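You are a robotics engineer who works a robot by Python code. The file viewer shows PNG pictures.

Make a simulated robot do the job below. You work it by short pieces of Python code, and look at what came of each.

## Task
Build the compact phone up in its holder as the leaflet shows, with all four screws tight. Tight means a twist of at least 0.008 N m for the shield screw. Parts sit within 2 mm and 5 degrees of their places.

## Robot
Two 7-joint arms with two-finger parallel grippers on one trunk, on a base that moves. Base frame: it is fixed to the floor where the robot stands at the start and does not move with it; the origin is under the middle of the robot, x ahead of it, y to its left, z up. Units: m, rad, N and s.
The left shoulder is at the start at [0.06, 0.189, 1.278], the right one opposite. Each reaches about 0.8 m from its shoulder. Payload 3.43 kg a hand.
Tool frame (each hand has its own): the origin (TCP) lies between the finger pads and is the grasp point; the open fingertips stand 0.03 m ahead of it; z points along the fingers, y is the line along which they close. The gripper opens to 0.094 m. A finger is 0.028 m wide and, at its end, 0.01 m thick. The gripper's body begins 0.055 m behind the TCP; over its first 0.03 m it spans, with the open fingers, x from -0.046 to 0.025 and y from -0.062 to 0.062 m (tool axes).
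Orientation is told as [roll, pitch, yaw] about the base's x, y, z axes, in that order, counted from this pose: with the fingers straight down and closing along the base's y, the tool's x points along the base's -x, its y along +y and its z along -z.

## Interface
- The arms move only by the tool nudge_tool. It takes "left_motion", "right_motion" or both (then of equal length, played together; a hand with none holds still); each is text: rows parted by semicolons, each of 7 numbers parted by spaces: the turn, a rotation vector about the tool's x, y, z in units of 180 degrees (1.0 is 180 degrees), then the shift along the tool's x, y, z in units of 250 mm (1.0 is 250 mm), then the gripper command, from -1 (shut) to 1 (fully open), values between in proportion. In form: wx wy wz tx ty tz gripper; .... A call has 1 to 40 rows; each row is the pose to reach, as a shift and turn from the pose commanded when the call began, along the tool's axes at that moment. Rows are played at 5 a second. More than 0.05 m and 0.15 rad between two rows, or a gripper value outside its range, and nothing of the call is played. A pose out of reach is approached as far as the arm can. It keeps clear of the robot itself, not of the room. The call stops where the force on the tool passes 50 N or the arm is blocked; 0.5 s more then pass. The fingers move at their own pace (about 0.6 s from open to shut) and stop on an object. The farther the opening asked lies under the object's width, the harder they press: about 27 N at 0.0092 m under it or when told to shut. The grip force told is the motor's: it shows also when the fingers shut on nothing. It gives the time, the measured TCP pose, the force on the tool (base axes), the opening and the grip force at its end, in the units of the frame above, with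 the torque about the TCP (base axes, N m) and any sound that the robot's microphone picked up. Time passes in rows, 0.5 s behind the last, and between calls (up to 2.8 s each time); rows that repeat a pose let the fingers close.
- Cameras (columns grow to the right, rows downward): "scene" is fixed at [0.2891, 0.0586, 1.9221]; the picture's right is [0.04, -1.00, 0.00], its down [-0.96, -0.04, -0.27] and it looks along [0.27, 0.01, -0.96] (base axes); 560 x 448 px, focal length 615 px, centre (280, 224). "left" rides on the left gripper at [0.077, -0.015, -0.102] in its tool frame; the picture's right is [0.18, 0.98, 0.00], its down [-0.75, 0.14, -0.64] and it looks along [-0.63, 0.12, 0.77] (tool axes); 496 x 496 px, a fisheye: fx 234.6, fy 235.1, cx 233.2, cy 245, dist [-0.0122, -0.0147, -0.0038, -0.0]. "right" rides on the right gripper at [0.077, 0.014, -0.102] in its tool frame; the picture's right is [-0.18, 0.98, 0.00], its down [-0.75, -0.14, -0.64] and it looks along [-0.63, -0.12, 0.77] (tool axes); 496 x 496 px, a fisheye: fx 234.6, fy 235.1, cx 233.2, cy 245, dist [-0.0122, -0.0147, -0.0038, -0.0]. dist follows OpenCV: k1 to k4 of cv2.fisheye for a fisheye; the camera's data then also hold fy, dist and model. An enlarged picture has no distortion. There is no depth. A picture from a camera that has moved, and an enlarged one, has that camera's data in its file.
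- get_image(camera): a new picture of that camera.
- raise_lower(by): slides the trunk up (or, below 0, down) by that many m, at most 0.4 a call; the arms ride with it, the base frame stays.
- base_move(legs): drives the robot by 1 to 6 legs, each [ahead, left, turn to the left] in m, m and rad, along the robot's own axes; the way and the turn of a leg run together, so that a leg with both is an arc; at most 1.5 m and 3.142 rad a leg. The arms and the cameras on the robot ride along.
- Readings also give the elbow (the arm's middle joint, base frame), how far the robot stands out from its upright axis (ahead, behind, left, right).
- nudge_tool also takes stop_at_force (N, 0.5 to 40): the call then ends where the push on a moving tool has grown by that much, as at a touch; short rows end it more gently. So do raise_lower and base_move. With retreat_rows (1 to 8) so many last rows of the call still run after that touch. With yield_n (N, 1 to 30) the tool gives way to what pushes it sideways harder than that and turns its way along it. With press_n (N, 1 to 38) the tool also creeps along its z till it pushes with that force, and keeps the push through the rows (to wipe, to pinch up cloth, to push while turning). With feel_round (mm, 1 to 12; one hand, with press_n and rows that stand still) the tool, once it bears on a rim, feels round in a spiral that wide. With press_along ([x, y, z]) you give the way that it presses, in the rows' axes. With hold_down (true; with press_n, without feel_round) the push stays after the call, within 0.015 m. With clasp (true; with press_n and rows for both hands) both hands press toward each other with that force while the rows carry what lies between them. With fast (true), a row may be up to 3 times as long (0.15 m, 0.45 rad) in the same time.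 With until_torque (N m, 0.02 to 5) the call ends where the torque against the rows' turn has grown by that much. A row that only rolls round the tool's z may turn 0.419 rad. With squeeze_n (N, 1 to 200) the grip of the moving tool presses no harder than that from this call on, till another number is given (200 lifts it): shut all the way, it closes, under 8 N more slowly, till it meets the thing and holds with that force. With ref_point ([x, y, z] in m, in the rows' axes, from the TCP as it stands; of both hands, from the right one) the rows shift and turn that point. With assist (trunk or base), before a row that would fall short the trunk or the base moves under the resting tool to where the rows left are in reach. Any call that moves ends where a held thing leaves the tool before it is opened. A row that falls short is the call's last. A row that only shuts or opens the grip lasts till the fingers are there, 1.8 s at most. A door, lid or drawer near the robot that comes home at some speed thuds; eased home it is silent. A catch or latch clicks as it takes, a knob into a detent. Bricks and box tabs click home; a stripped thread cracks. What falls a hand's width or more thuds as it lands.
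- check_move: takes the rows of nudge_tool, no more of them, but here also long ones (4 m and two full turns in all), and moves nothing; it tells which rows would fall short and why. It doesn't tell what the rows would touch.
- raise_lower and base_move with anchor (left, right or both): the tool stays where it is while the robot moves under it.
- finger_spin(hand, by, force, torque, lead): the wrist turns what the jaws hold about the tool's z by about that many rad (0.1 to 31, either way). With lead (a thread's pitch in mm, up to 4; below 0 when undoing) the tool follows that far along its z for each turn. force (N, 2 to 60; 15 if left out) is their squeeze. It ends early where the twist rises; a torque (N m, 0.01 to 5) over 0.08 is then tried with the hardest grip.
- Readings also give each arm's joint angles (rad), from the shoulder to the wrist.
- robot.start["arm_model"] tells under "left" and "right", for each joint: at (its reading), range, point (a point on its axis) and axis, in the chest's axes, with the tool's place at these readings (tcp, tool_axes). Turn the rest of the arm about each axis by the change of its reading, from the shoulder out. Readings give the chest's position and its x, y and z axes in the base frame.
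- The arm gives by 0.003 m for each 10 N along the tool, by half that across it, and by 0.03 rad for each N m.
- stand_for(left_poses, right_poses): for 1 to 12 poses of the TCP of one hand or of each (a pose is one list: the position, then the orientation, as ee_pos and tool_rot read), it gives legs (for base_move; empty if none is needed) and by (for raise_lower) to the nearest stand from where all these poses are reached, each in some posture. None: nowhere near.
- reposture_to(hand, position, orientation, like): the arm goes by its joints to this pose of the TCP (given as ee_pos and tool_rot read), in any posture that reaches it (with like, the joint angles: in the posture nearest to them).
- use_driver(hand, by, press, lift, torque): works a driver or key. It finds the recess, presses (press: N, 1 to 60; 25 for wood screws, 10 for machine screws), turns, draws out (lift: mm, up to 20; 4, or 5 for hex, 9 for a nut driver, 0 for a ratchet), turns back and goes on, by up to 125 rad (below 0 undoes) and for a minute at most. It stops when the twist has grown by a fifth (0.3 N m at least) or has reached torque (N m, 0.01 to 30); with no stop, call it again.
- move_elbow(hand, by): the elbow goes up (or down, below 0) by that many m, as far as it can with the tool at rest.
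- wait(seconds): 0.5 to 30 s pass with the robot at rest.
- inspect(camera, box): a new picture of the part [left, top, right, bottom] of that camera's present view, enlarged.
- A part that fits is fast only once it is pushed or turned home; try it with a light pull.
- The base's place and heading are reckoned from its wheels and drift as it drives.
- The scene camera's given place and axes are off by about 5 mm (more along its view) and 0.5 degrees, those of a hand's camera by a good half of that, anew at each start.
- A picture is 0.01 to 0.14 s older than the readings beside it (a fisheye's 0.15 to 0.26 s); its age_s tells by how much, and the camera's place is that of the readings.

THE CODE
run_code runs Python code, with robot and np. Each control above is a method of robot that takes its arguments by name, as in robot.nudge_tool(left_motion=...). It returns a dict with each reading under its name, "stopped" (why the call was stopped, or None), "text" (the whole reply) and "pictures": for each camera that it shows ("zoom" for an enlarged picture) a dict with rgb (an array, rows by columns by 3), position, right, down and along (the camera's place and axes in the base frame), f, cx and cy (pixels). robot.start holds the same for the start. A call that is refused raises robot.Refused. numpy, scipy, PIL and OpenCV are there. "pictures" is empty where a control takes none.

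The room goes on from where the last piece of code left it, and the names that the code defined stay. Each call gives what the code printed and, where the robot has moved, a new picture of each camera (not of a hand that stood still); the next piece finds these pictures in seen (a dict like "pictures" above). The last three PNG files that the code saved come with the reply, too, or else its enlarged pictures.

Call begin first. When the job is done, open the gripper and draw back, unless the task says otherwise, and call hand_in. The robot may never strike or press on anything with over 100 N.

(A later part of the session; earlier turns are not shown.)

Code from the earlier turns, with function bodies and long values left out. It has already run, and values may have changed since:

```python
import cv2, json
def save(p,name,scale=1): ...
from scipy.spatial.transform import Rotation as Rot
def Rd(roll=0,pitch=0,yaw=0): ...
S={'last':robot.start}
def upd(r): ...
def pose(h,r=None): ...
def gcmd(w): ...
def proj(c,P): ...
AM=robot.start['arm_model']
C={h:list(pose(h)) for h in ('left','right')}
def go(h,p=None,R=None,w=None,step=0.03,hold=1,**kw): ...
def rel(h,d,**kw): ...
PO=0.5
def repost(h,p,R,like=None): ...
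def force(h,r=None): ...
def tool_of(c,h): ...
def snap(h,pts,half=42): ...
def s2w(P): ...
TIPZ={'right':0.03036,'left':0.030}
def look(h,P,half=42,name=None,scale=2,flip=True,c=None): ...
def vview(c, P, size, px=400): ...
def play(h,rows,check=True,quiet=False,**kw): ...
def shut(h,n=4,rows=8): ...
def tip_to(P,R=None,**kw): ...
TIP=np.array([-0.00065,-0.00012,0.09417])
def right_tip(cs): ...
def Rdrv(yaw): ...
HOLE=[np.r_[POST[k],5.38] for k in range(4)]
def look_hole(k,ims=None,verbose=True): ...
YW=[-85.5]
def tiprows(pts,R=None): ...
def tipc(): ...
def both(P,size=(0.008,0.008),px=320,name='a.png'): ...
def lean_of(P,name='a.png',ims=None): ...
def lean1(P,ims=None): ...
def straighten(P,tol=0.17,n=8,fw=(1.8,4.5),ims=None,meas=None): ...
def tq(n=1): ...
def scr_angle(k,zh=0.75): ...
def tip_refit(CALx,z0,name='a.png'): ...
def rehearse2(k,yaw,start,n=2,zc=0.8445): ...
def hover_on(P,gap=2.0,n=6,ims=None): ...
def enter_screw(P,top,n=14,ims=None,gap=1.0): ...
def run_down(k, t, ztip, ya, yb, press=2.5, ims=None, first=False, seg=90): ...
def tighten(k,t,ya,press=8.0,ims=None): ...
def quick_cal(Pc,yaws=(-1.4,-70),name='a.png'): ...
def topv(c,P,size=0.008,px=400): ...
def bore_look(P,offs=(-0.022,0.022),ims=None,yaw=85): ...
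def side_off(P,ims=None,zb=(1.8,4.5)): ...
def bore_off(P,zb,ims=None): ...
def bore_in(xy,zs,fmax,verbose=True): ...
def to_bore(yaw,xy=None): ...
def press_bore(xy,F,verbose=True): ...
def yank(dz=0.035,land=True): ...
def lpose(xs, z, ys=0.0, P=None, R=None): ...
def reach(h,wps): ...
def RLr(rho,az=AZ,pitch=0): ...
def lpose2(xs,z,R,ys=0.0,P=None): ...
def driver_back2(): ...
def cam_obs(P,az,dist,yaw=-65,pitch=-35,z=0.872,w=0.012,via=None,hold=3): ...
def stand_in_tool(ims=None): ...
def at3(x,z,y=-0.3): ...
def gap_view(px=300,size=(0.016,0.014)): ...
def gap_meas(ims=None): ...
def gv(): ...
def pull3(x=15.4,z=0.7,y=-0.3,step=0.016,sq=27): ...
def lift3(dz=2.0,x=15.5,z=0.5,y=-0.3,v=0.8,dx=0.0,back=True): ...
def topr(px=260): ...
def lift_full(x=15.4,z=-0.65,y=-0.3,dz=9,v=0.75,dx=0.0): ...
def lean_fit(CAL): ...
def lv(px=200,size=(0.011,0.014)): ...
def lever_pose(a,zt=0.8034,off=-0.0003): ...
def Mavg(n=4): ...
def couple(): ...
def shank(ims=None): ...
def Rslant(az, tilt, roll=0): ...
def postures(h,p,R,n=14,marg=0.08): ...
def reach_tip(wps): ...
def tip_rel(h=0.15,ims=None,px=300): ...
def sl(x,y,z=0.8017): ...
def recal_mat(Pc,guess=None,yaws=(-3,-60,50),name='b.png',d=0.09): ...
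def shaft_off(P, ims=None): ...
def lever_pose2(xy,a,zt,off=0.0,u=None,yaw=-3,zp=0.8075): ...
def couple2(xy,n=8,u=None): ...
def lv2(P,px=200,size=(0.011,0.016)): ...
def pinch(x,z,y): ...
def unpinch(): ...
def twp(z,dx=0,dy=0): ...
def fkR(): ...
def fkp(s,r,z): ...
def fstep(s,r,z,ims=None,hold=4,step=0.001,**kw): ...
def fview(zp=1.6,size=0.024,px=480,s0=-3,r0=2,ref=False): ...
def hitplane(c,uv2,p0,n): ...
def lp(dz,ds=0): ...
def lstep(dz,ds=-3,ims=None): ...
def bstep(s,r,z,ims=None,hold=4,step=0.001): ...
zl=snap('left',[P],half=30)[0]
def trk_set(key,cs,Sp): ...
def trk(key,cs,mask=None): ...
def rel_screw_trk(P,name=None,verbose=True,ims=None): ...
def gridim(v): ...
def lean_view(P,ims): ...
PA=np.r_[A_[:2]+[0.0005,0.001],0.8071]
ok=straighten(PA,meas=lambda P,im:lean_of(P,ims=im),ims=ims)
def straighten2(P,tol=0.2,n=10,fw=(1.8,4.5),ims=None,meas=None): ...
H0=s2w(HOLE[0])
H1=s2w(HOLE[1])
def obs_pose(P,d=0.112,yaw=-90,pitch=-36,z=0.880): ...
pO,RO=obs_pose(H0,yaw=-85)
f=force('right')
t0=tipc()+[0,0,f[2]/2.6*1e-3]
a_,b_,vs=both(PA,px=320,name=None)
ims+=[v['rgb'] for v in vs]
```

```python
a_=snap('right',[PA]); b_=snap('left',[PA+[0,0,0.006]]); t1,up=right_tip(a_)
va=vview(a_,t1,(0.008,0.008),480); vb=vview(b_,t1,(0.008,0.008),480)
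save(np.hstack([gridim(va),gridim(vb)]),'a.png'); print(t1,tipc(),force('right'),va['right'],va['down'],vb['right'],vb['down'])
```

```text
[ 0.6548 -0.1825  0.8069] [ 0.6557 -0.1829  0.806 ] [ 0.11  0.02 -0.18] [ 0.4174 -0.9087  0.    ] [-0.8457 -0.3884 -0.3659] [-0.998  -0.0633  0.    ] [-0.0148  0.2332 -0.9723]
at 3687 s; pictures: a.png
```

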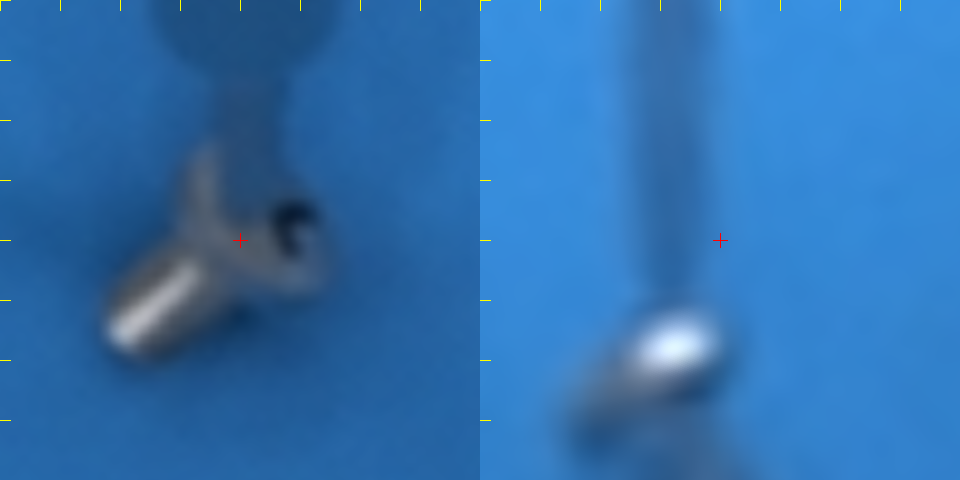

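```python
t0=tipc(); dv=np.array([-1.4,1.65,0])*1e-3
pts=[t0+dv*s+[0,0,-z*1e-3] for s,z in [(0.25,0.3),(0.5,0.55),(0.75,0.7),(1.0,0.9)]]
play('right',tiprows(pts+[pts[-1]]*6),check=False)
a_=snap('right',[PA]); b_=snap('left',[PA+[0,0,0.006]]); t1,up=right_tip(a_)
va=vview(a_,t1,(0.008,0.008),480); vb=vview(b_,t1,(0.008,0.008),480)
save(np.hstack([gridim(va),gridim(vb)]),'a.png'); print(t1,tipc(),force('right'))
```

```text
right at [ 0.655  -0.1807  0.8991] [-0.   1.2 36.8] err [0.4 0.9 0.3] [-0.1  0.  -0. ] F [-0.01, -0.04, -0.18] w 0.0125 gf 23.9
[ 0.6539 -0.1805  0.8058] [ 0.6543 -0.1813  0.8051] [-0.01 -0.04 -0.18]
at 3689 s; pictures: scene, a.png
```

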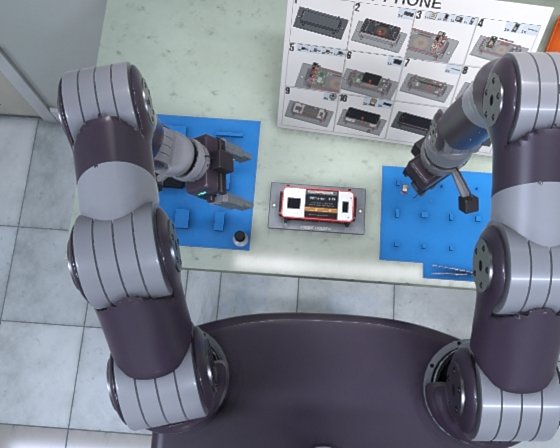

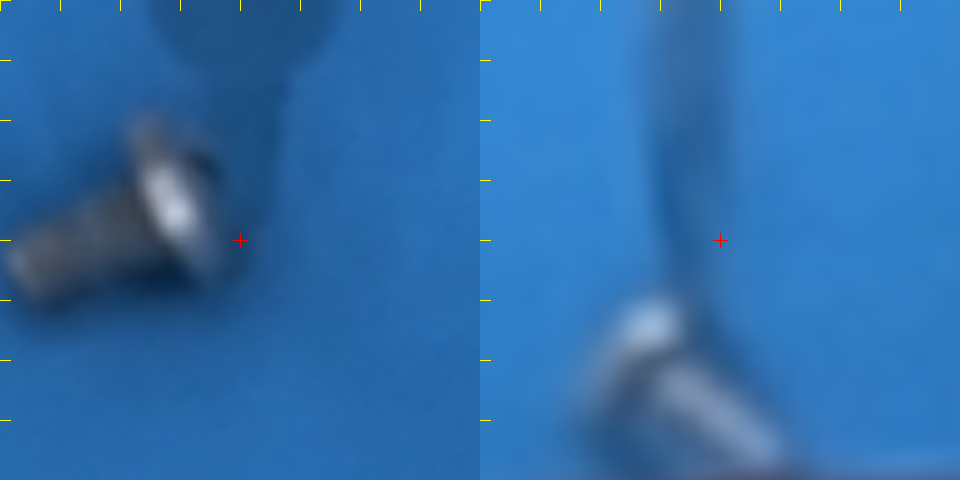

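```python
tip_to(tipc()+[0.001,-0.001,0.012],hold=0,quiet=True,step=0.004)
tip_to(np.array([0.66,-0.20,0.835]),hold=3,quiet=True)
z1=snap('right',[np.array([0.652,-0.197,0.805])],half=30)[0]
save(topv(z1,np.array([0.652,-0.197,0.805]),0.05,700),'a.png')
ch=np.array(S['last']['chest position']); print(ch)
for nm,p,R in [('pick133',np.array([0.647,-0.175,0.8328]),Rd(0,0,133)),('pick-150',np.array([0.641,-0.217,0.8328]),Rd(0,0,-150)),('pick180',np.array([0.64,-0.212,0.8328]),Rd(0,0,180)),
               ('hand90',np.array([0.64,0.155,0.868]),Rd(0,73,90)),('hand120',np.array([0.625,0.15,0.868]),Rd(0,73,120)),('hand150',np.array([0.615,0.14,0.868]),Rd(0,73,150))]:
    print(nm,[q.round(2) for q in postures('left',p,R)])
print('right',[q.round(2) for q in postures('right',np.array([0.64,0.13,0.96]),Rd(0,0,90))],[q.round(2) for q in postures('right',np.array([0.64,0.13,0.90]),Rd(0,0,90))])
print(AM['left']['range'], S['last']['left_joint angles'])
```

```text
[0.2439 0.0012 1.207 ]
pick133 []
pick-150 [array([-0.88,  1.41,  0.08,  0.89,  0.  ,  0.76, -1.74])]
pick180 [array([-0.87,  1.43,  0.  ,  0.98,  0.  ,  0.73, -2.27])]
hand90 [array([ 0.45,  1.11,  0.87,  0.9 , -2.07, -1.39, -2.91])]
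hand120 [array([ 0.52,  1.5 ,  0.01,  1.98, -1.47, -1.29,  2.78])]
hand150 [array([ 0.33,  0.88,  1.32,  1.37, -0.8 , -1.57,  2.83])]
right [array([-0.76,  1.12, -0.34,  1.75,  0.  ,  0.62, -0.82])] [array([-0.76,  0.66,  1.06,  0.64,  0.  ,  0.78, -0.82])]
[[-2.25147, 2.25147], [-0.31416, 2.70526], [-0.45379, 1.65806], [0.03491, 2.56563], [-2.86234, 2.86234], [-2.00713, 0.95993], [-3.00197, 3.00197]] [0.241, 0.808, 0.581, 1.625, -1.885, -0.658, 0.202]
at 3691 s; pictures: scene, right, a.png
```

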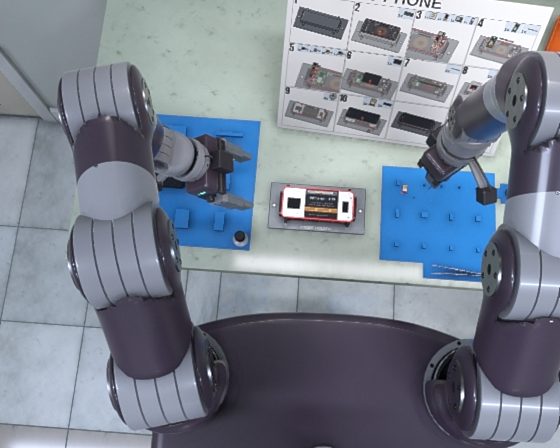

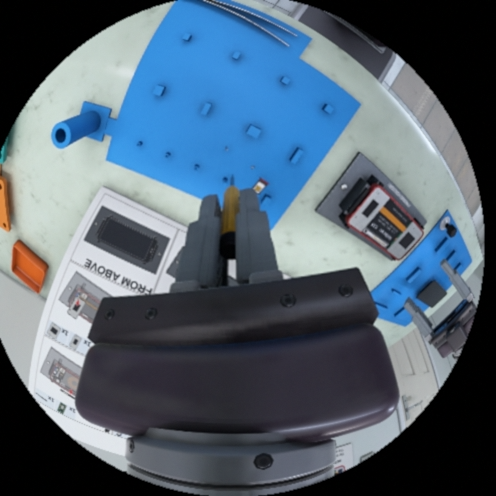

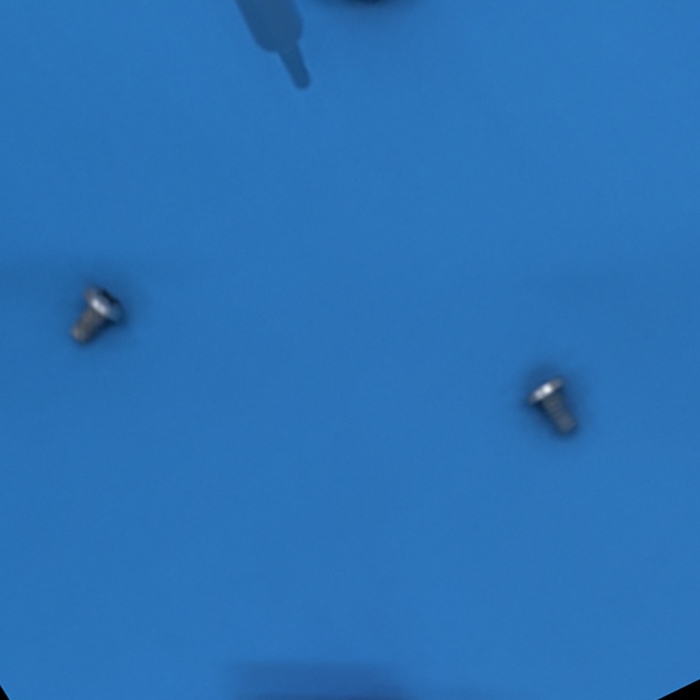

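```python
for y in [60,70,80]:
    print(y,[q.round(2) for q in postures('left',np.array([0.63,0.195,0.868]),Rd(0,73,y))])
tip_to(np.array([0.66,-0.22,0.87]),hold=0,quiet=True)
tip_to(np.array([0.60,-0.40,0.88]),hold=0,quiet=True)
S1=np.array([0.649,-0.2111,0.80505]); RP=Rd(0,0,-152); XH=0.0095
def pickpose(Sx,R,z): return np.r_[Sx[:2],0.8035+z*1e-3]-R@np.array([XH,0,TIPZ if np.isscalar(TIPZ) else 0.02931])
print(TIPZ)
go('left',np.r_[C['left'][0][:2],0.93],hold=0,quiet=True)
go('left',np.array([0.63,-0.05,0.93]),Rd(0,-10,-110),w=0.03,hold=0,quiet=True)
print(S['last']['left_joint angles'])
go('left',pickpose(S1,RP,50),RP,hold=0,quiet=True)
go('left',pickpose(S1,RP,8),RP,w=0.014,hold=4,step=0.012)
print(S['last']['left_joint angles'])
zl=snap('left',[S1],half=24)[0]; save(np.ascontiguousarray(zl['rgb'][::-1,::-1]),'a.png',2)
```

```text
60 [array([ 0.39,  1.8 , -0.36,  1.28, -2.52, -1.62, -2.89])]
70 [array([ 0.45,  1.61, -0.08,  1.29, -2.41, -1.51, -2.92])]
80 [array([ 0.5 ,  1.23,  0.74,  0.8 , -2.3 , -1.51, -2.86])]
{'right': 0.03036, 'left': np.float64(0.02930871494872206)}
[-0.548, 0.848, 0.12, 1.817, -2.655, -0.363, 1.312]
Traceback (most recent call last):
  File "code368", line 12, in <module>
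    go('left',pickpose(S1,RP,50),RP,hold=0,quiet=True)
    ~~^^^^^^^^^^^^^^^^^^^^^^^^^^^^^^^^^^^^^^^^^^^^^^^^
  File "code14", line 37, in go
    return play(h,path_rows(h,[(p,R,None if w is None else gcmd(w))],step=step,hold=hold),**kw)
  File "code41", line 7, in play
    if 'every row is in reach' not in t: raise RuntimeError(t)
                                         ^^^^^^^^^^^^^^^^^^^^^
RuntimeError: left hand would fall short: row 3, 4, 5, 6, 7, 8 (row 3: joint 5 at its end (1 is at the shoulder); short by 0.007 m and 0.035 rad; another posture of the arm reaches the last pose; with assist the robot looks for a place from which the rows are in reach)
at 3697 s; pictures: scene, right, left
```

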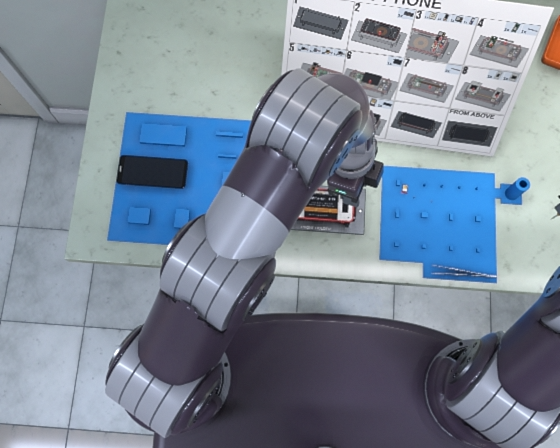

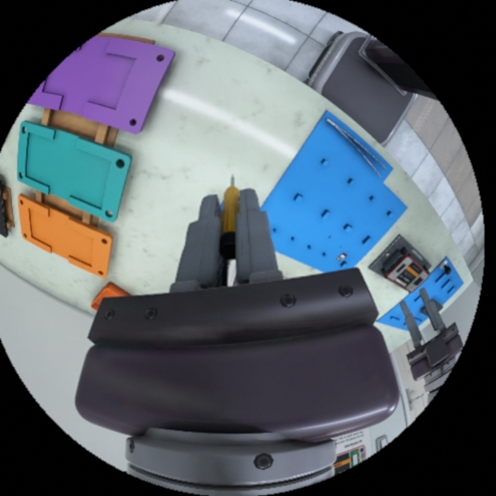

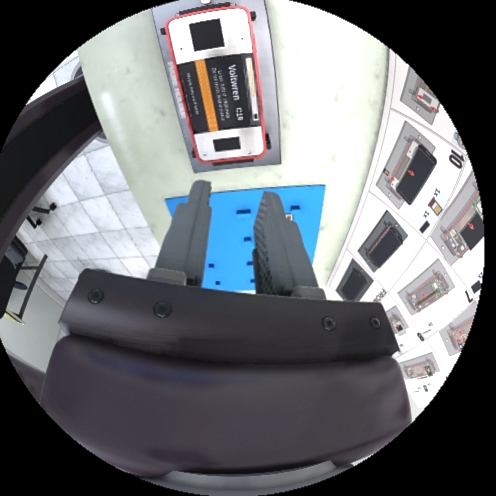

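```python
ST=np.array([0.0095,0,0.02931-0.00155])   # screw head centre in the left tool
HO=np.array([0.63,0.17,0.868])
def hopose(yaw,pitch,dz=0):
    R=Rd(0,pitch,yaw); return HO+[0,0,dz]-R@ST,R
go('left',np.array([0.63,0.10,0.95]),Rd(0,-30,-90),hold=0,quiet=True)
p_,R_=hopose(90,74,0.08); Rflip=R_@Rot.from_euler('z',180,degrees=True).as_matrix()
go('left',p_,Rflip,hold=0,quiet=True); print(S['last']['left_joint angles'], S['last']["left joints allow a turn about the tool's z of"] if "left joints allow a turn about the tool's z of" in S['last'] else None)
for a in (-90,-150):
    go('left',p_,Rflip@Rot.from_euler('z',a,degrees=True).as_matrix(),hold=0,quiet=True); print(S['last']['left_joint angles'])
print(reach('left',[(p_,R_),hopose(90,74)]))
print(reach('left',[hopose(80,74,0.08),hopose(80,74)]))
print(S['last']['chest position'],S['last']['left_elbow'])
```

```text
[0.564, 1.072, 0.4, 1.48, -2.171, -1.393, 0.159] [3.316, -2.793]
[0.564, 1.131, 0.284, 1.55, -2.173, -1.388, 1.721]
[0.564, 1.159, 0.223, 1.593, -2.169, -1.381, 2.756]
left hand would fall short: row 1, 2 (row 1: joint 7 at its end (1 is at the shoulder); short by 0.0 m and 0.262 rad; another posture of the arm reaches the last pose; with assist the robot looks for a place from which the rows are in reach)
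left hand would fall short: row 1, 2 (row 1: joint 7 at its end (1 is at the shoulder); short by 0.003 m and 0.279 rad; another posture of the arm reaches the last pose; with assist the robot looks for a place from which the rows are in reach)
[0.2421, 0.0005, 1.2076] [0.5616, 0.3501, 1.2702]
at 3708 s; pictures: scene, left
```

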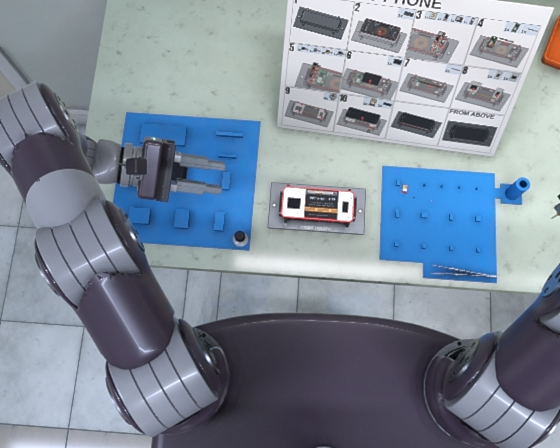

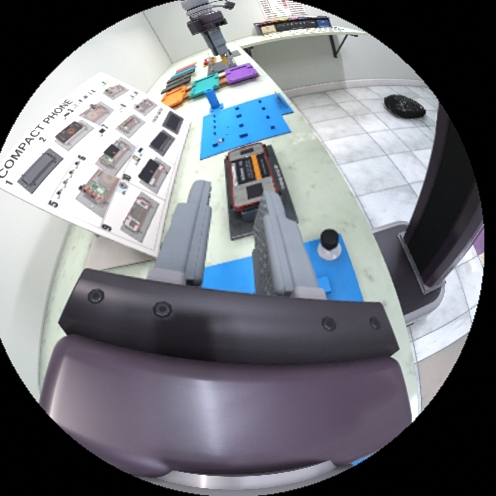

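```python
for y in (105,115,125,135):
    print(y,reach('left',[hopose(y,74,0.08),hopose(y,74)])[:140])
p_,R_=hopose(125,74,0.08)
go('left',p_,R_,hold=0,quiet=True); print(S['last']['left_joint angles'])
go('left',hopose(125,74,0.02)[0],hold=3,step=0.015,stop_at_force=4); print(S['last']['left_joint angles'],S['last']['left_elbow'],S['last']['chest position'])
zs=look('scene',np.array([0.6,0.24,0.85]),half=80,name='b.png',scale=2)
```

```text
105 left hand would fall short: row 1, 2 (row 1: joint 7 at its end (1 is at the shoulder); short by 0.001 m and 0.157 rad; another posture of t
115 every row is in reach
125 every row is in reach
135 every row is in reach
[0.698, 1.026, 0.417, 1.972, -1.578, -1.274, 2.855]
left at [0.6132 0.194  0.8865] [ -0.  74. 125.] err [-0.8 -1.  -0.5] [ 0.3  0.2 -0.2] F [0.07, -0.18, 0.15] w 0.0295 gf 0.1
[0.7, 1.229, 0.422, 1.792, -1.574, -1.274, 2.827] [0.5316, 0.386, 1.2141] [0.2417, 0.0005, 1.2076]
at 3713 s; pictures: scene, left, b.png
```

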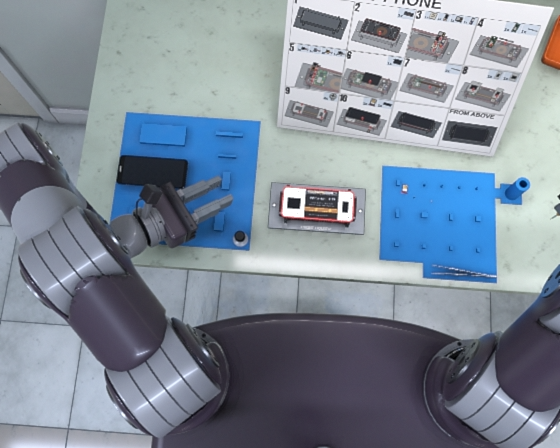

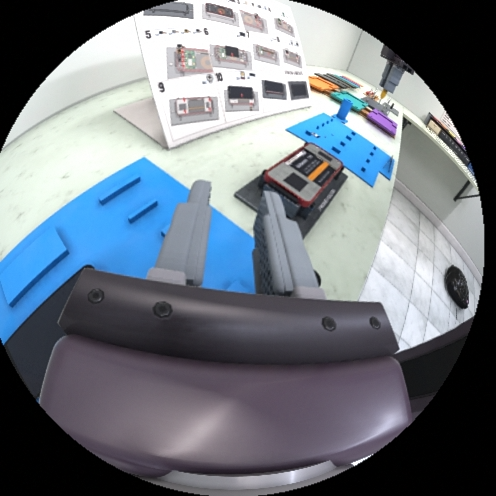

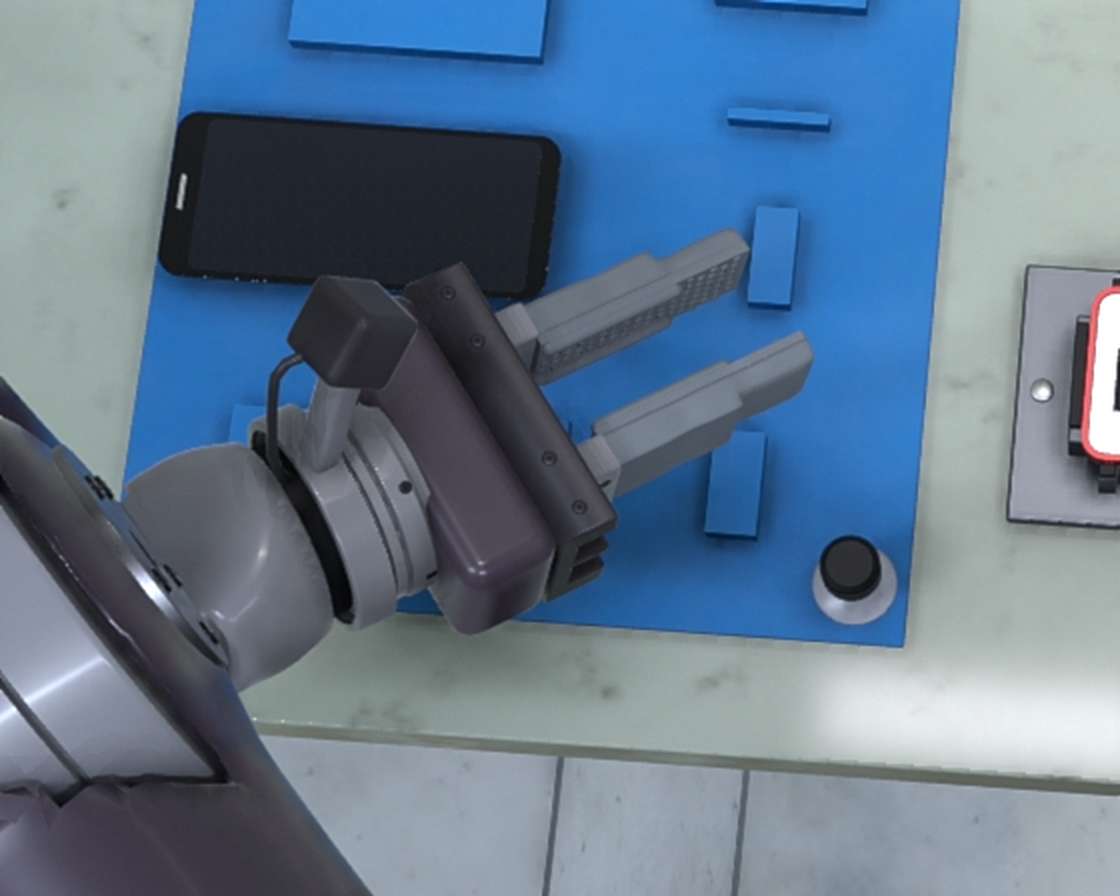

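```python
HO=np.array([0.63,0.172,0.858]); ML=np.array([0.646,0.140,0.8061]); YH=135
go('left',*hopose(125,74),w=0.08,hold=1,step=0.01,stop_at_force=4); QHO=list(S['last']['left_joint angles'])
tip_to(np.array([0.62,-0.28,0.89]),hold=0,quiet=True)
tip_to(np.array([0.64,-0.05,0.89]),Rdrv(90),hold=0,quiet=True); YW[0]=90
print(S['last']['right_joint angles'])
tip_to(np.array([0.646,0.10,0.88]),Rdrv(YH),hold=0,quiet=True); YW[0]=YH
print(S['last']['right_joint angles'],S['last']['chest position'])
tip_to(ML+[0,0,0.05],hold=0,quiet=True,step=0.015,stop_at_force=3)
tip_to(ML+[0,0,0.004],hold=3,step=0.01,stop_at_force=3)
print(S['last']['right_joint angles'],S['last']['chest position'],force('left'))
```

```text
left at [0.6132 0.196  0.8565] [  0.  74. 125.] err [-0.4 -0.8  1.5] [-0.1 -0.2 -0.3] F [-1.1, -0.5, -0.5] w 0.0808 gf 0.1
[-0.401, 0.616, 0.162, 1.958, -0.038, 0.412, -1.134]
[-0.709, 0.836, 0.082, 1.616, -0.033, 0.607, -1.623] [0.2432, 0.0012, 1.2067]
right at [0.6453 0.1406 0.9041] [ -0.    1.2 135. ] err [ 0.1  0.4 -0.9] [-0.1  0.2 -0.1] F [0.5, 0.04, -0.15] w 0.0125 gf 23.9
[-0.773, 1.061, 0.089, 1.41, -0.033, 0.581, -1.557] [0.2429, 0.0025, 1.2063] [-0.09 -0.23 -0.08]
at 3727 s; pictures: scene, right, left
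```

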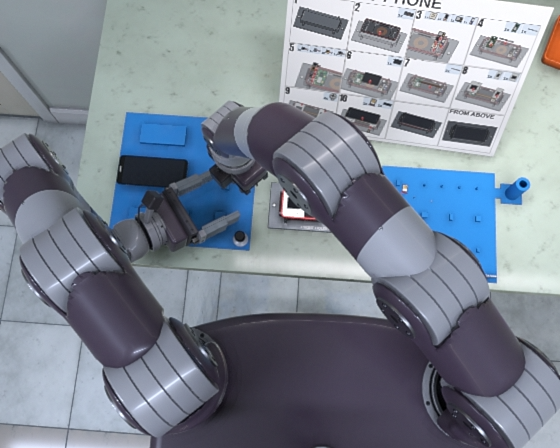

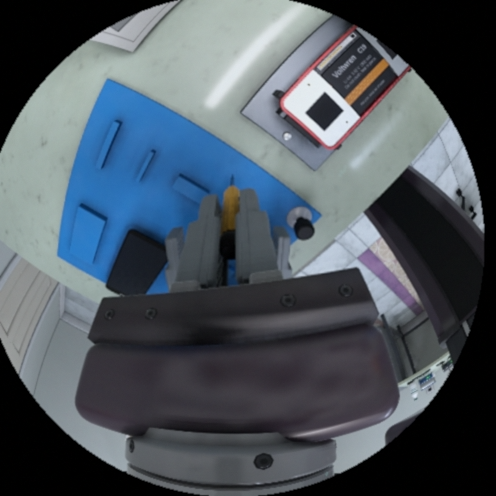

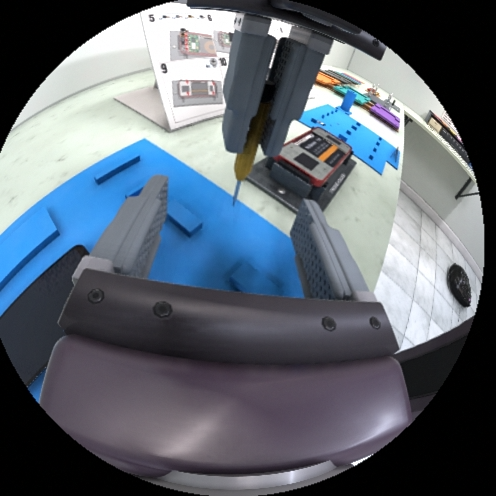

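```python
zs_=[]
for z_ in (0.8055,0.8047,0.8040,0.8033,0.8026,0.8019):
    tip_to(np.r_[ML[:2],z_],hold=4,quiet=True,check=False); f=force('right'); print(z_,f,(pose('right')[0]+pose('right')[1]@TIP).round(4))
    if f[2]>0.7: zs_.append(z_+f[2]/2.8e3)
    if f[2]>2.0: break
ZML=np.mean(zs_)+0.00255; print(zs_,ZML); ML[2]=ZML
tip_to(ML+[0,0,0.01],hold=0,quiet=True)
rehearse2(0,YH,ML,n=2)
ims=[]; look_hole(0,ims); save(np.hstack(ims),'a.png',1.3)
```

```text
0.8055 [ 0.08 -0.34 -0.02] [0.6476 0.1413 0.8073]
0.8047 [-0.09  0.32 -0.3 ] [0.6456 0.1405 0.8051]
0.804 [ 0.23 -0.01 -0.21] [0.646  0.1394 0.8045]
0.8033 [-0.13  0.26 -0.2 ] [0.646  0.1389 0.8026]
0.8026 [-0.06 -0.12 -0.13] [0.646  0.1388 0.8026]
0.8019 [0.19 0.31 1.93] [0.6461 0.1389 0.8023]
[np.float64(0.8025892857142857)] 0.8051392857142857
   0 [ 0.46 -0.1   1.13]
   1 [-0.23 -0.56 -0.08]
   2 [ 0.08 -0.47  0.04]
   0 [0.36 0.03 0.14]
   1 [ 0.38 -0.23 -0.17]
   2 [0.35 0.29 0.03]
TLAND [0.6475 0.0389 0.8336] [0.24 0.26 0.08]
tip-hole [0.32 0.3  2.54] right only [0.35 0.29 2.6 ] F [ 0.06  0.2  -0.19]
at 3752 s; pictures: scene, right, a.png
```

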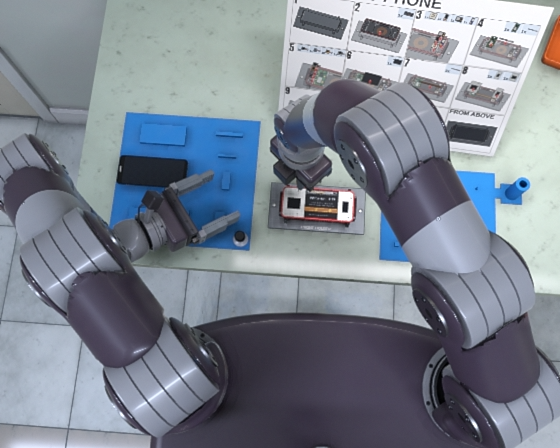

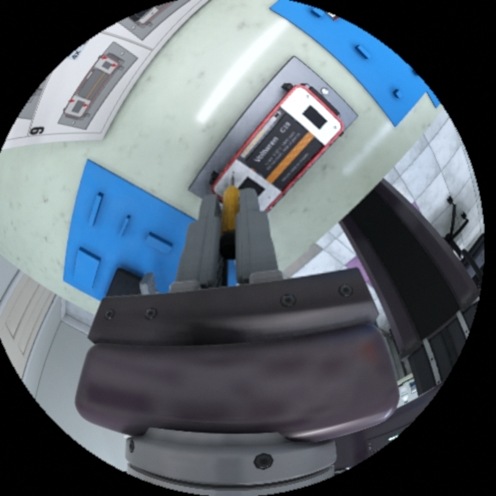

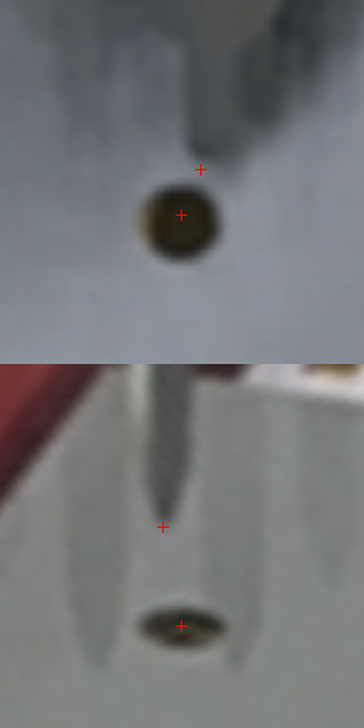

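```python
def park_right():
    tip_to(np.r_[tipc()[:2],0.89],hold=0,quiet=True)
    tip_to(np.array([0.62,-0.22,0.895]),Rdrv(60),hold=0,quiet=True); YW[0]=60
    tip_to(np.array([0.60,-0.41,0.89]),Rdrv(30),hold=0,quiet=True); YW[0]=30
def left_to_pick(yaw):
    go('left',C['left'][0]+[0,0,0.10],w=0.02,hold=0,quiet=True)
    repost('left',np.array([0.63,0.06,0.98]),Rd(0,0,-120),like=[-0.3,0.7,0.0,2.1,0,0.35,-1.7])
    go('left',np.array([0.635,-0.12,0.92]),Rd(0,0,yaw),hold=0,quiet=True)
def pickpose(Sx,R,z): return np.r_[Sx[:2],0.8035+z*1e-3]-R@np.array([XH,0,0.02931])
park_right(); left_to_pick(-152)
go('left',pickpose(S1,RP,40),RP,hold=0,quiet=True)
go('left',pickpose(S1,RP,6),RP,w=0.014,hold=4,step=0.012)
print(S['last']['left_joint angles'])
zl=snap('left',[S1],half=24)[0]; save(np.ascontiguousarray(zl['rgb'][::-1,::-1]),'a.png',2)
```

```text
left t=3764.6 p [0.6304 0.0601 0.9803] rpy [  -0.11    0.11 -120.09] F [1.0, -1.0, -0.2] w 0.0201 gf 0.0 stopped None
[-0.374, 0.651, 0.101, 2.056, -0.005, 0.335, -1.717]
left at [ 0.6406 -0.2156  0.8388] [   0.    0. -152.] err [-0.2  1.7  0.2] [-0.1  0.4  0.2] F [0.13, -0.14, -0.03] w 0.0135 gf 0.0
[-0.871, 1.449, -0.058, 1.026, 0.005, 0.723, -1.782]
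at 3769 s; pictures: scene, right, left, a.png
```

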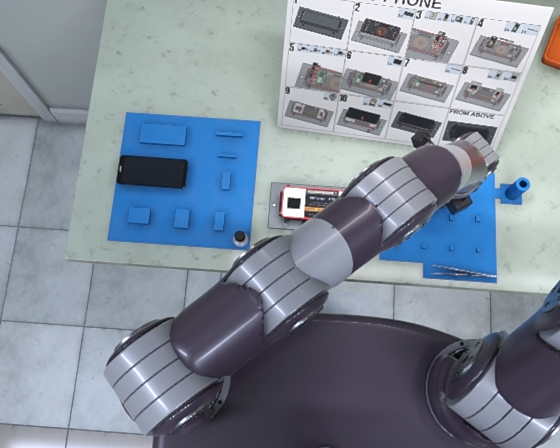

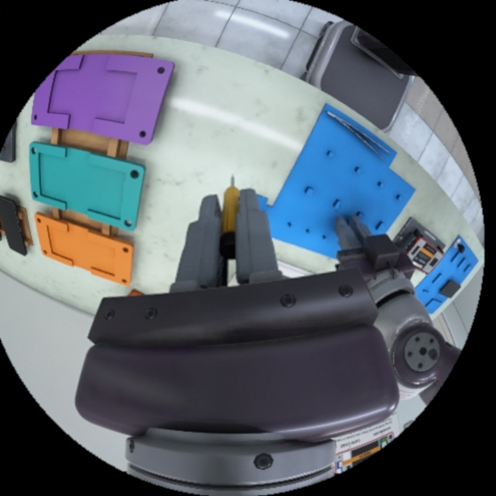

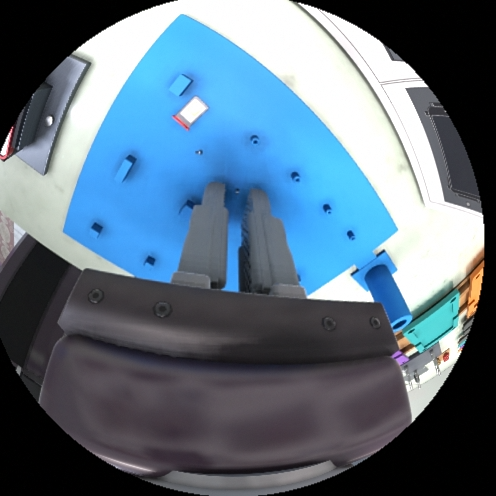

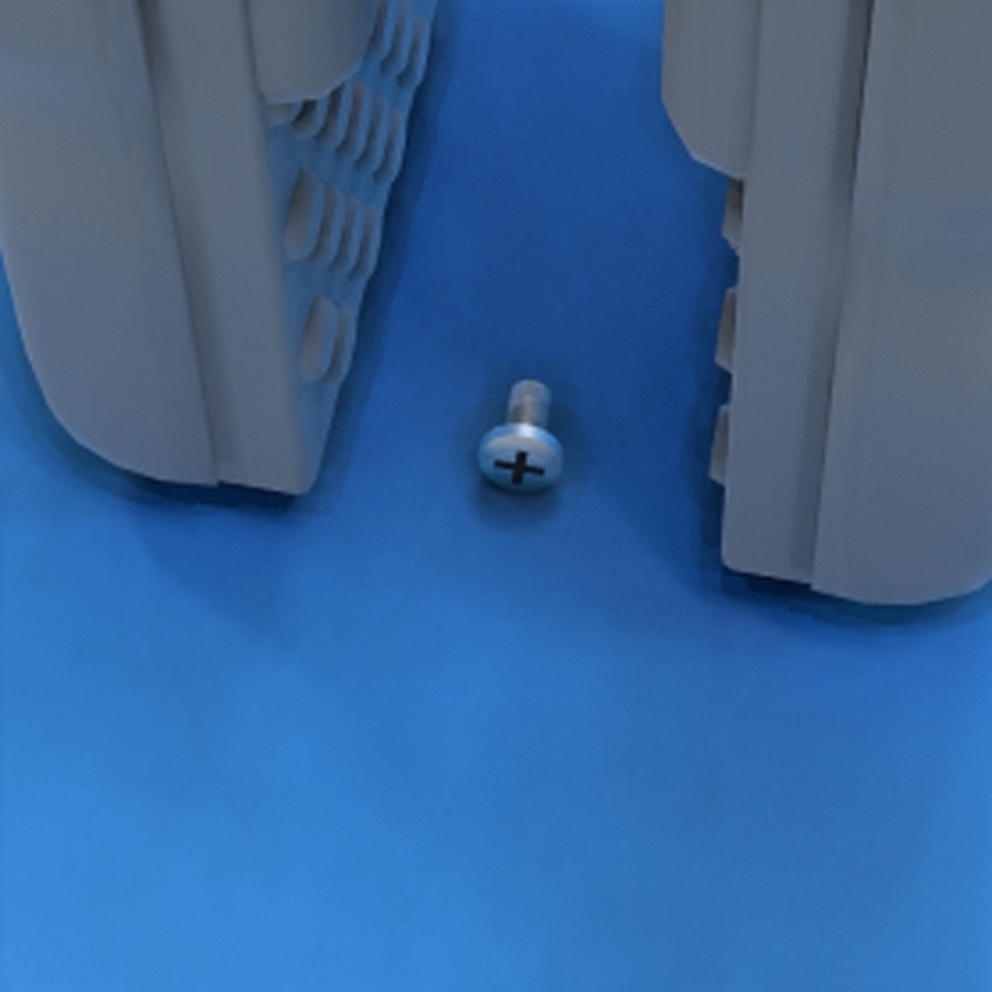

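```python
def tview(h,zt,x0=9.5,size=0.016,px=480,c=None,y0=0.0):
    if c is None:
        p,R=pose(h); c=snap(h,[p+R@np.array([x0*1e-3,y0*1e-3,zt*1e-3])],half=24)[0]
    p,R=tool_of(c,h); g_=(np.arange(px)+0.5-px/2)*size/px; A_,B_=np.meshgrid(g_+x0*1e-3,g_+y0*1e-3,indexing='ij')
    Q=p+np.stack([A_,B_,0*A_+zt*1e-3],-1)@R.T; uv=np.float32(proj(c,Q)); im=cv2.remap(c['rgb'],uv[...,0]-PO,uv[...,1]-PO,cv2.INTER_CUBIC)
    im=np.uint8(255*(im/255.)**0.7).copy(); k=px/size*1e-3; n=int(size*500)+1
    for v_ in range(int(y0)-n,int(y0)+n+1):
        u=int(px/2+(v_-y0)*k); cv2.line(im,(u,0),(u,8),(255,255,0),1)
        if v_%2==0: cv2.putText(im,str(v_),(u-5,20),0,0.35,(255,255,0))
    for v_ in range(int(x0)-n,int(x0)+n+1):
        v=int(px/2+(v_-x0)*k); cv2.line(im,(0,v),(8,v),(255,255,0),1)
        if v_%2==0: cv2.putText(im,str(v_),(10,v+4),0,0.35,(255,255,0))
    return im
def touch_left(p0,R,zs=(3,2,1.2,0.5,-0.2,-0.9,-1.6,-2.3)):
    for z_ in zs:
        go('left',p0+[0,0,z_*1e-3],R,hold=3,quiet=True,step=0.003,check=False); f=force('left'); print(z_,f,S['last']['left_wrist_torque'])
        if f[2]>0.8: return z_+f[2]/2.8
zc_=touch_left(pickpose(S1,RP,0),RP); print(zc_)
save(tview('left',29.31-1.55),'a.png',2)
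```

```text
3 [-0.14 -0.47 -0.06] [0.01, -0.03, 0.02]
2 [ 0.36 -0.23 -0.39] [-0.01, 0.02, 0.02]
1.2 [ 0.23 -0.29 -0.05] [-0.01, -0.02, 0.01]
0.5 [-0.39  0.21  0.17] [0.01, -0.01, -0.03]
-0.2 [-0.75 -1.3   2.  ] [-0.02, 0.01, -0.02]
0.5142857142857142
at 3774 s; pictures: scene, left, a.png
```

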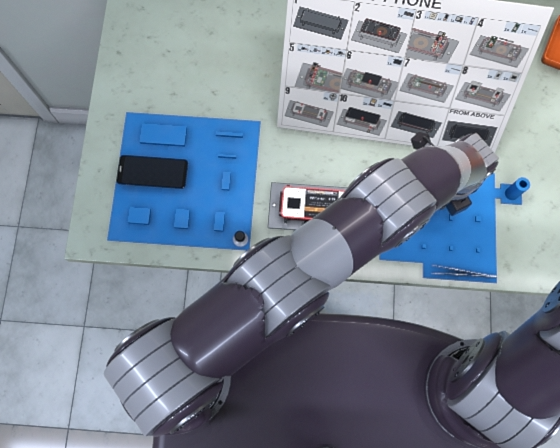

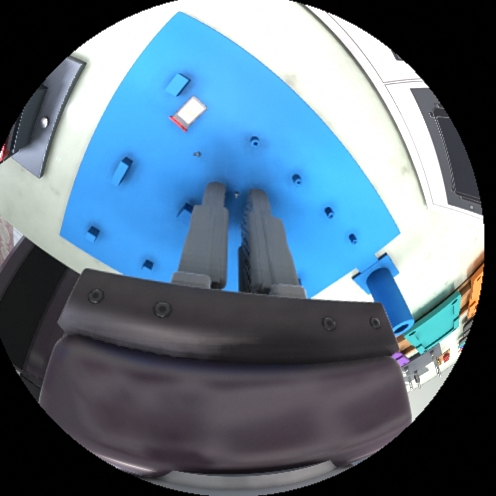

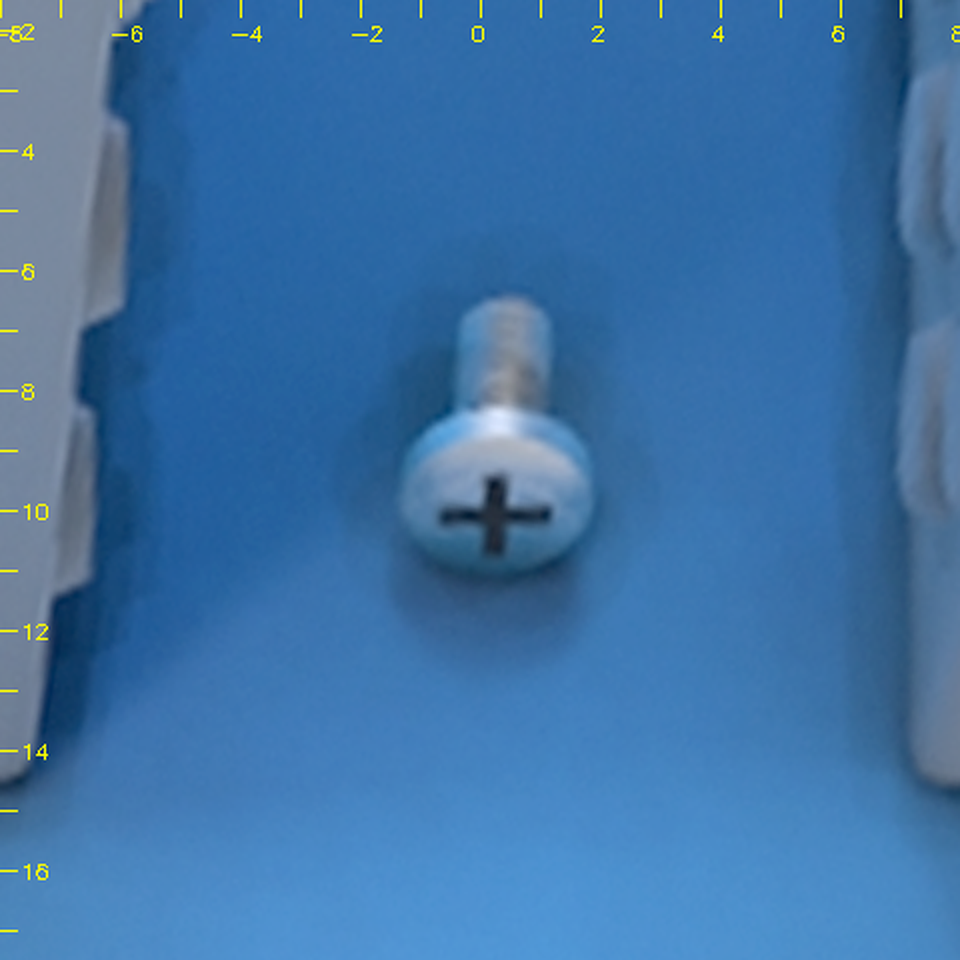

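```python
play('left',[(C['left'][0],C['left'][1],gcmd(0.0095))]*3,check=False,quiet=True)
shut('left',4,rows=10)
im1=tview('left',29.31-1.55,size=0.014)
r=upd(robot.wait(seconds=1.0)); print(r['left_gripper_width'],r['left_gripper_force'],force('left'))
im2=tview('left',29.31-1.55,size=0.014)
save(np.hstack([im1,im2]),'a.png',1.5)
```

```text
left at [ 0.6406 -0.2156  0.8326] [   0.    0. -152.] err [-0.3  0.1  0.9] [-0.1  0.2  0.1] F [-0.07, -0.38, 3.3] w 0.0028 gf 4.4
0.0028 5.0 [ 0.25 -0.37  3.36]
at 3778 s; pictures: scene, left, a.png
```

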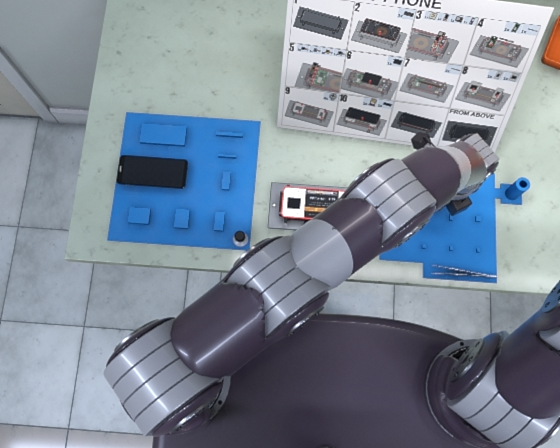

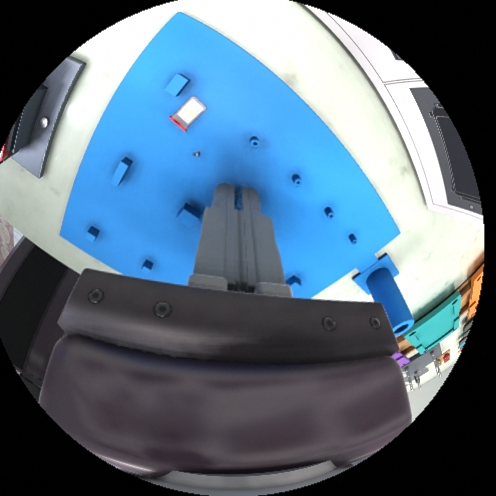

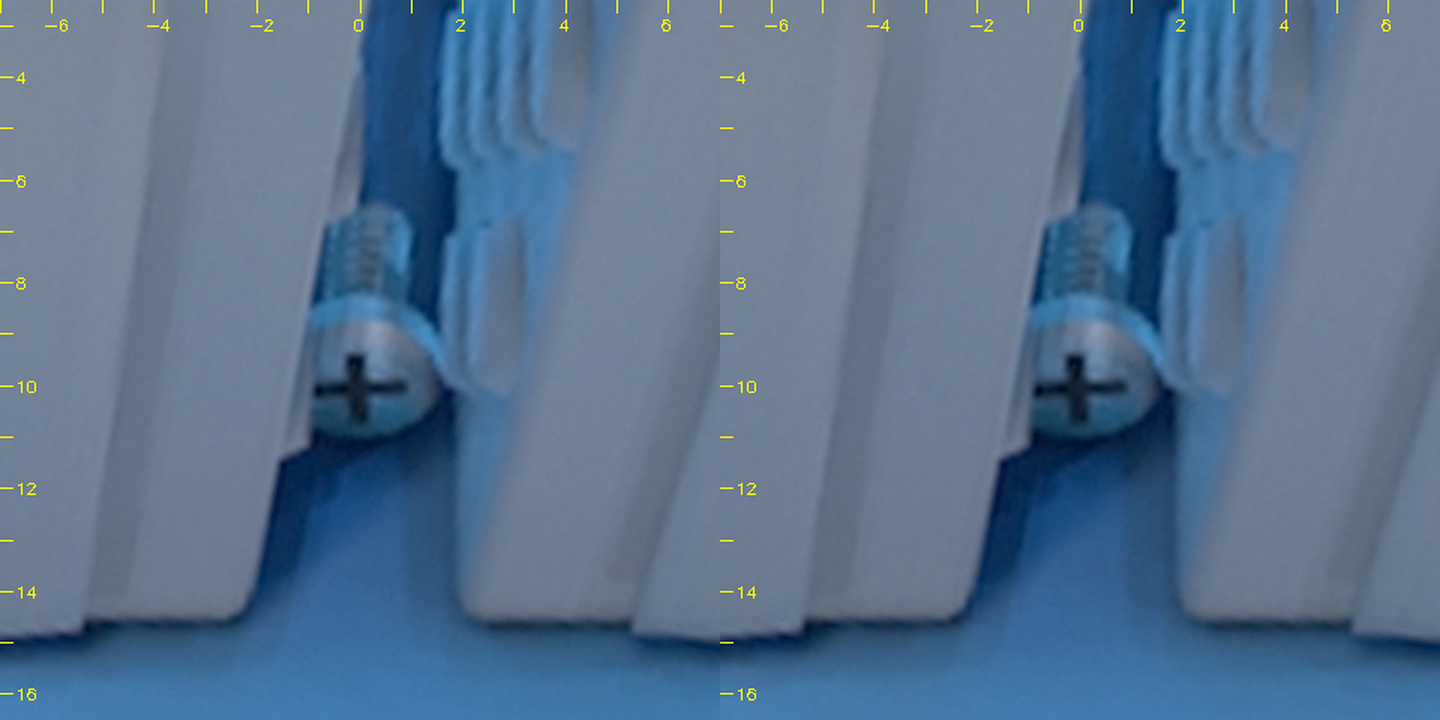

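```python
ims=[]
rel('left',[0,0,0.006],step=0.002,hold=2); ims.append(tview('left',29.31-1.55,size=0.012,px=360))
rel('left',[0,0,0.07],step=0.02,hold=0,quiet=True)
go('left',np.array([0.63,-0.12,0.93]),Rd(0,0,-120),hold=0,quiet=True)
print(reach('left',[(np.array([0.63,-0.10,0.94]),Rd(0,-30,-90)),(np.array([0.63,0.10,0.95]),Rd(0,-30,-90))]))
go('left',np.array([0.63,-0.11,0.94]),Rd(0,-30,-90),hold=2); print(S['last']['left_joint angles'])
ims.append(tview('left',29.31-1.55,size=0.012,px=360))
save(np.hstack(ims),'a.png',1.5)
```

```text
left at [ 0.6406 -0.2156  0.8386] [   0.    0. -152.] err [ 0.6 -0.2 -0.8] [-0.1  0.4  0.1] F [-0.44, -0.04, -0.11] w 0.0028 gf 5.1
every row is in reach
left at [ 0.63 -0.11  0.94] [  0. -30. -90.] err [-0.2  0.5  0.1] [-0.   0.2 -0. ] F [0.38, -0.08, -0.17] w 0.0028 gf 4.2
[-0.536, 0.691, 0.508, 1.621, 1.497, 0.449, -2.457]
at 3785 s; pictures: scene, left, a.png
```

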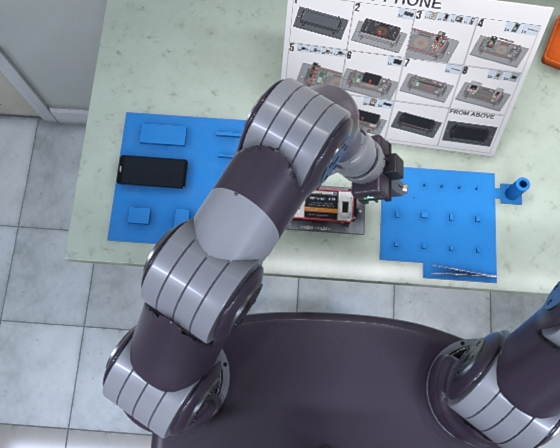

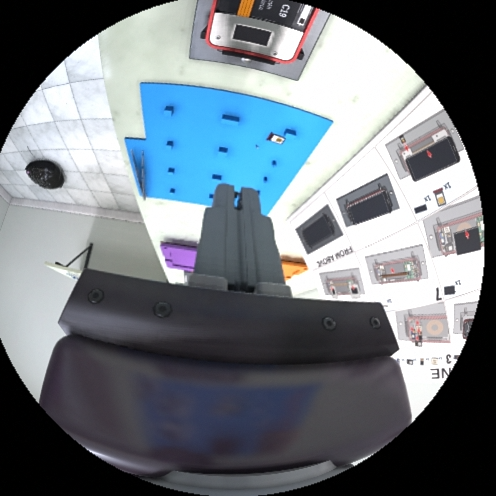

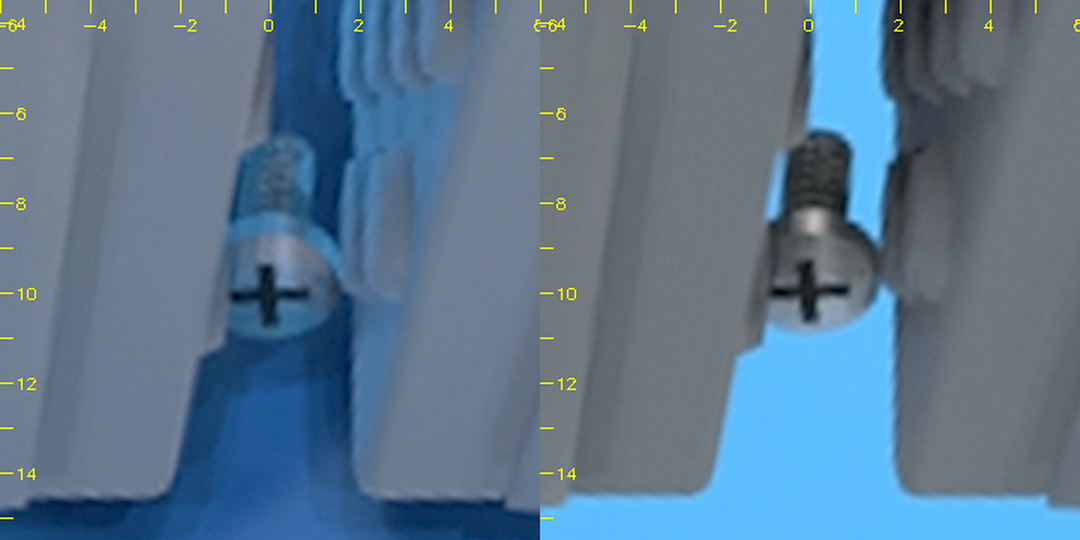

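```python
go('left',np.array([0.62,0.17,0.99]),Rd(0,-15,-90),hold=0,quiet=True); print(S['last']['left_joint angles'])
p_,R_=hopose(125,74,0.12)
repost('left',p_,R_,like=QHO)
go('left',hopose(125,74,0.03)[0],hold=0,quiet=True)
go('left',hopose(125,74)[0],hold=4,step=0.012); print(S['last']['left_joint angles'])
ims=[tview('left',29.31-1.55,size=0.012,px=360)]
save(np.hstack(ims),'a.png',2)
```

```text
[0.115, 0.456, 0.421, 1.998, 0.754, 0.391, -2.405]
Traceback (most recent call last):
  File "code377", line 4, in <module>
    repost('left',p_,R_,like=QHO)
    ~~~~~~^^^^^^^^^^^^^^^^^^^^^^^
  File "code23", line 4, in repost
    r=upd(robot.reposture_to(hand=h,position=[float(x) for x in p],orientation=[float(x) for x in R2rpy(R)],**kw))
          ~~~~~~~~~~~~~~~~~~^^^^^^^^^^^^^^^^^^^^^^^^^^^^^^^^^^^^^^^^^^^^^^^^^^^^^^^^^^^^^^^^^^^^^^^^^^^^^^^^^^^^^
Refused: it found no way there; nothing moved
at 3787 s; pictures: scene, left
```

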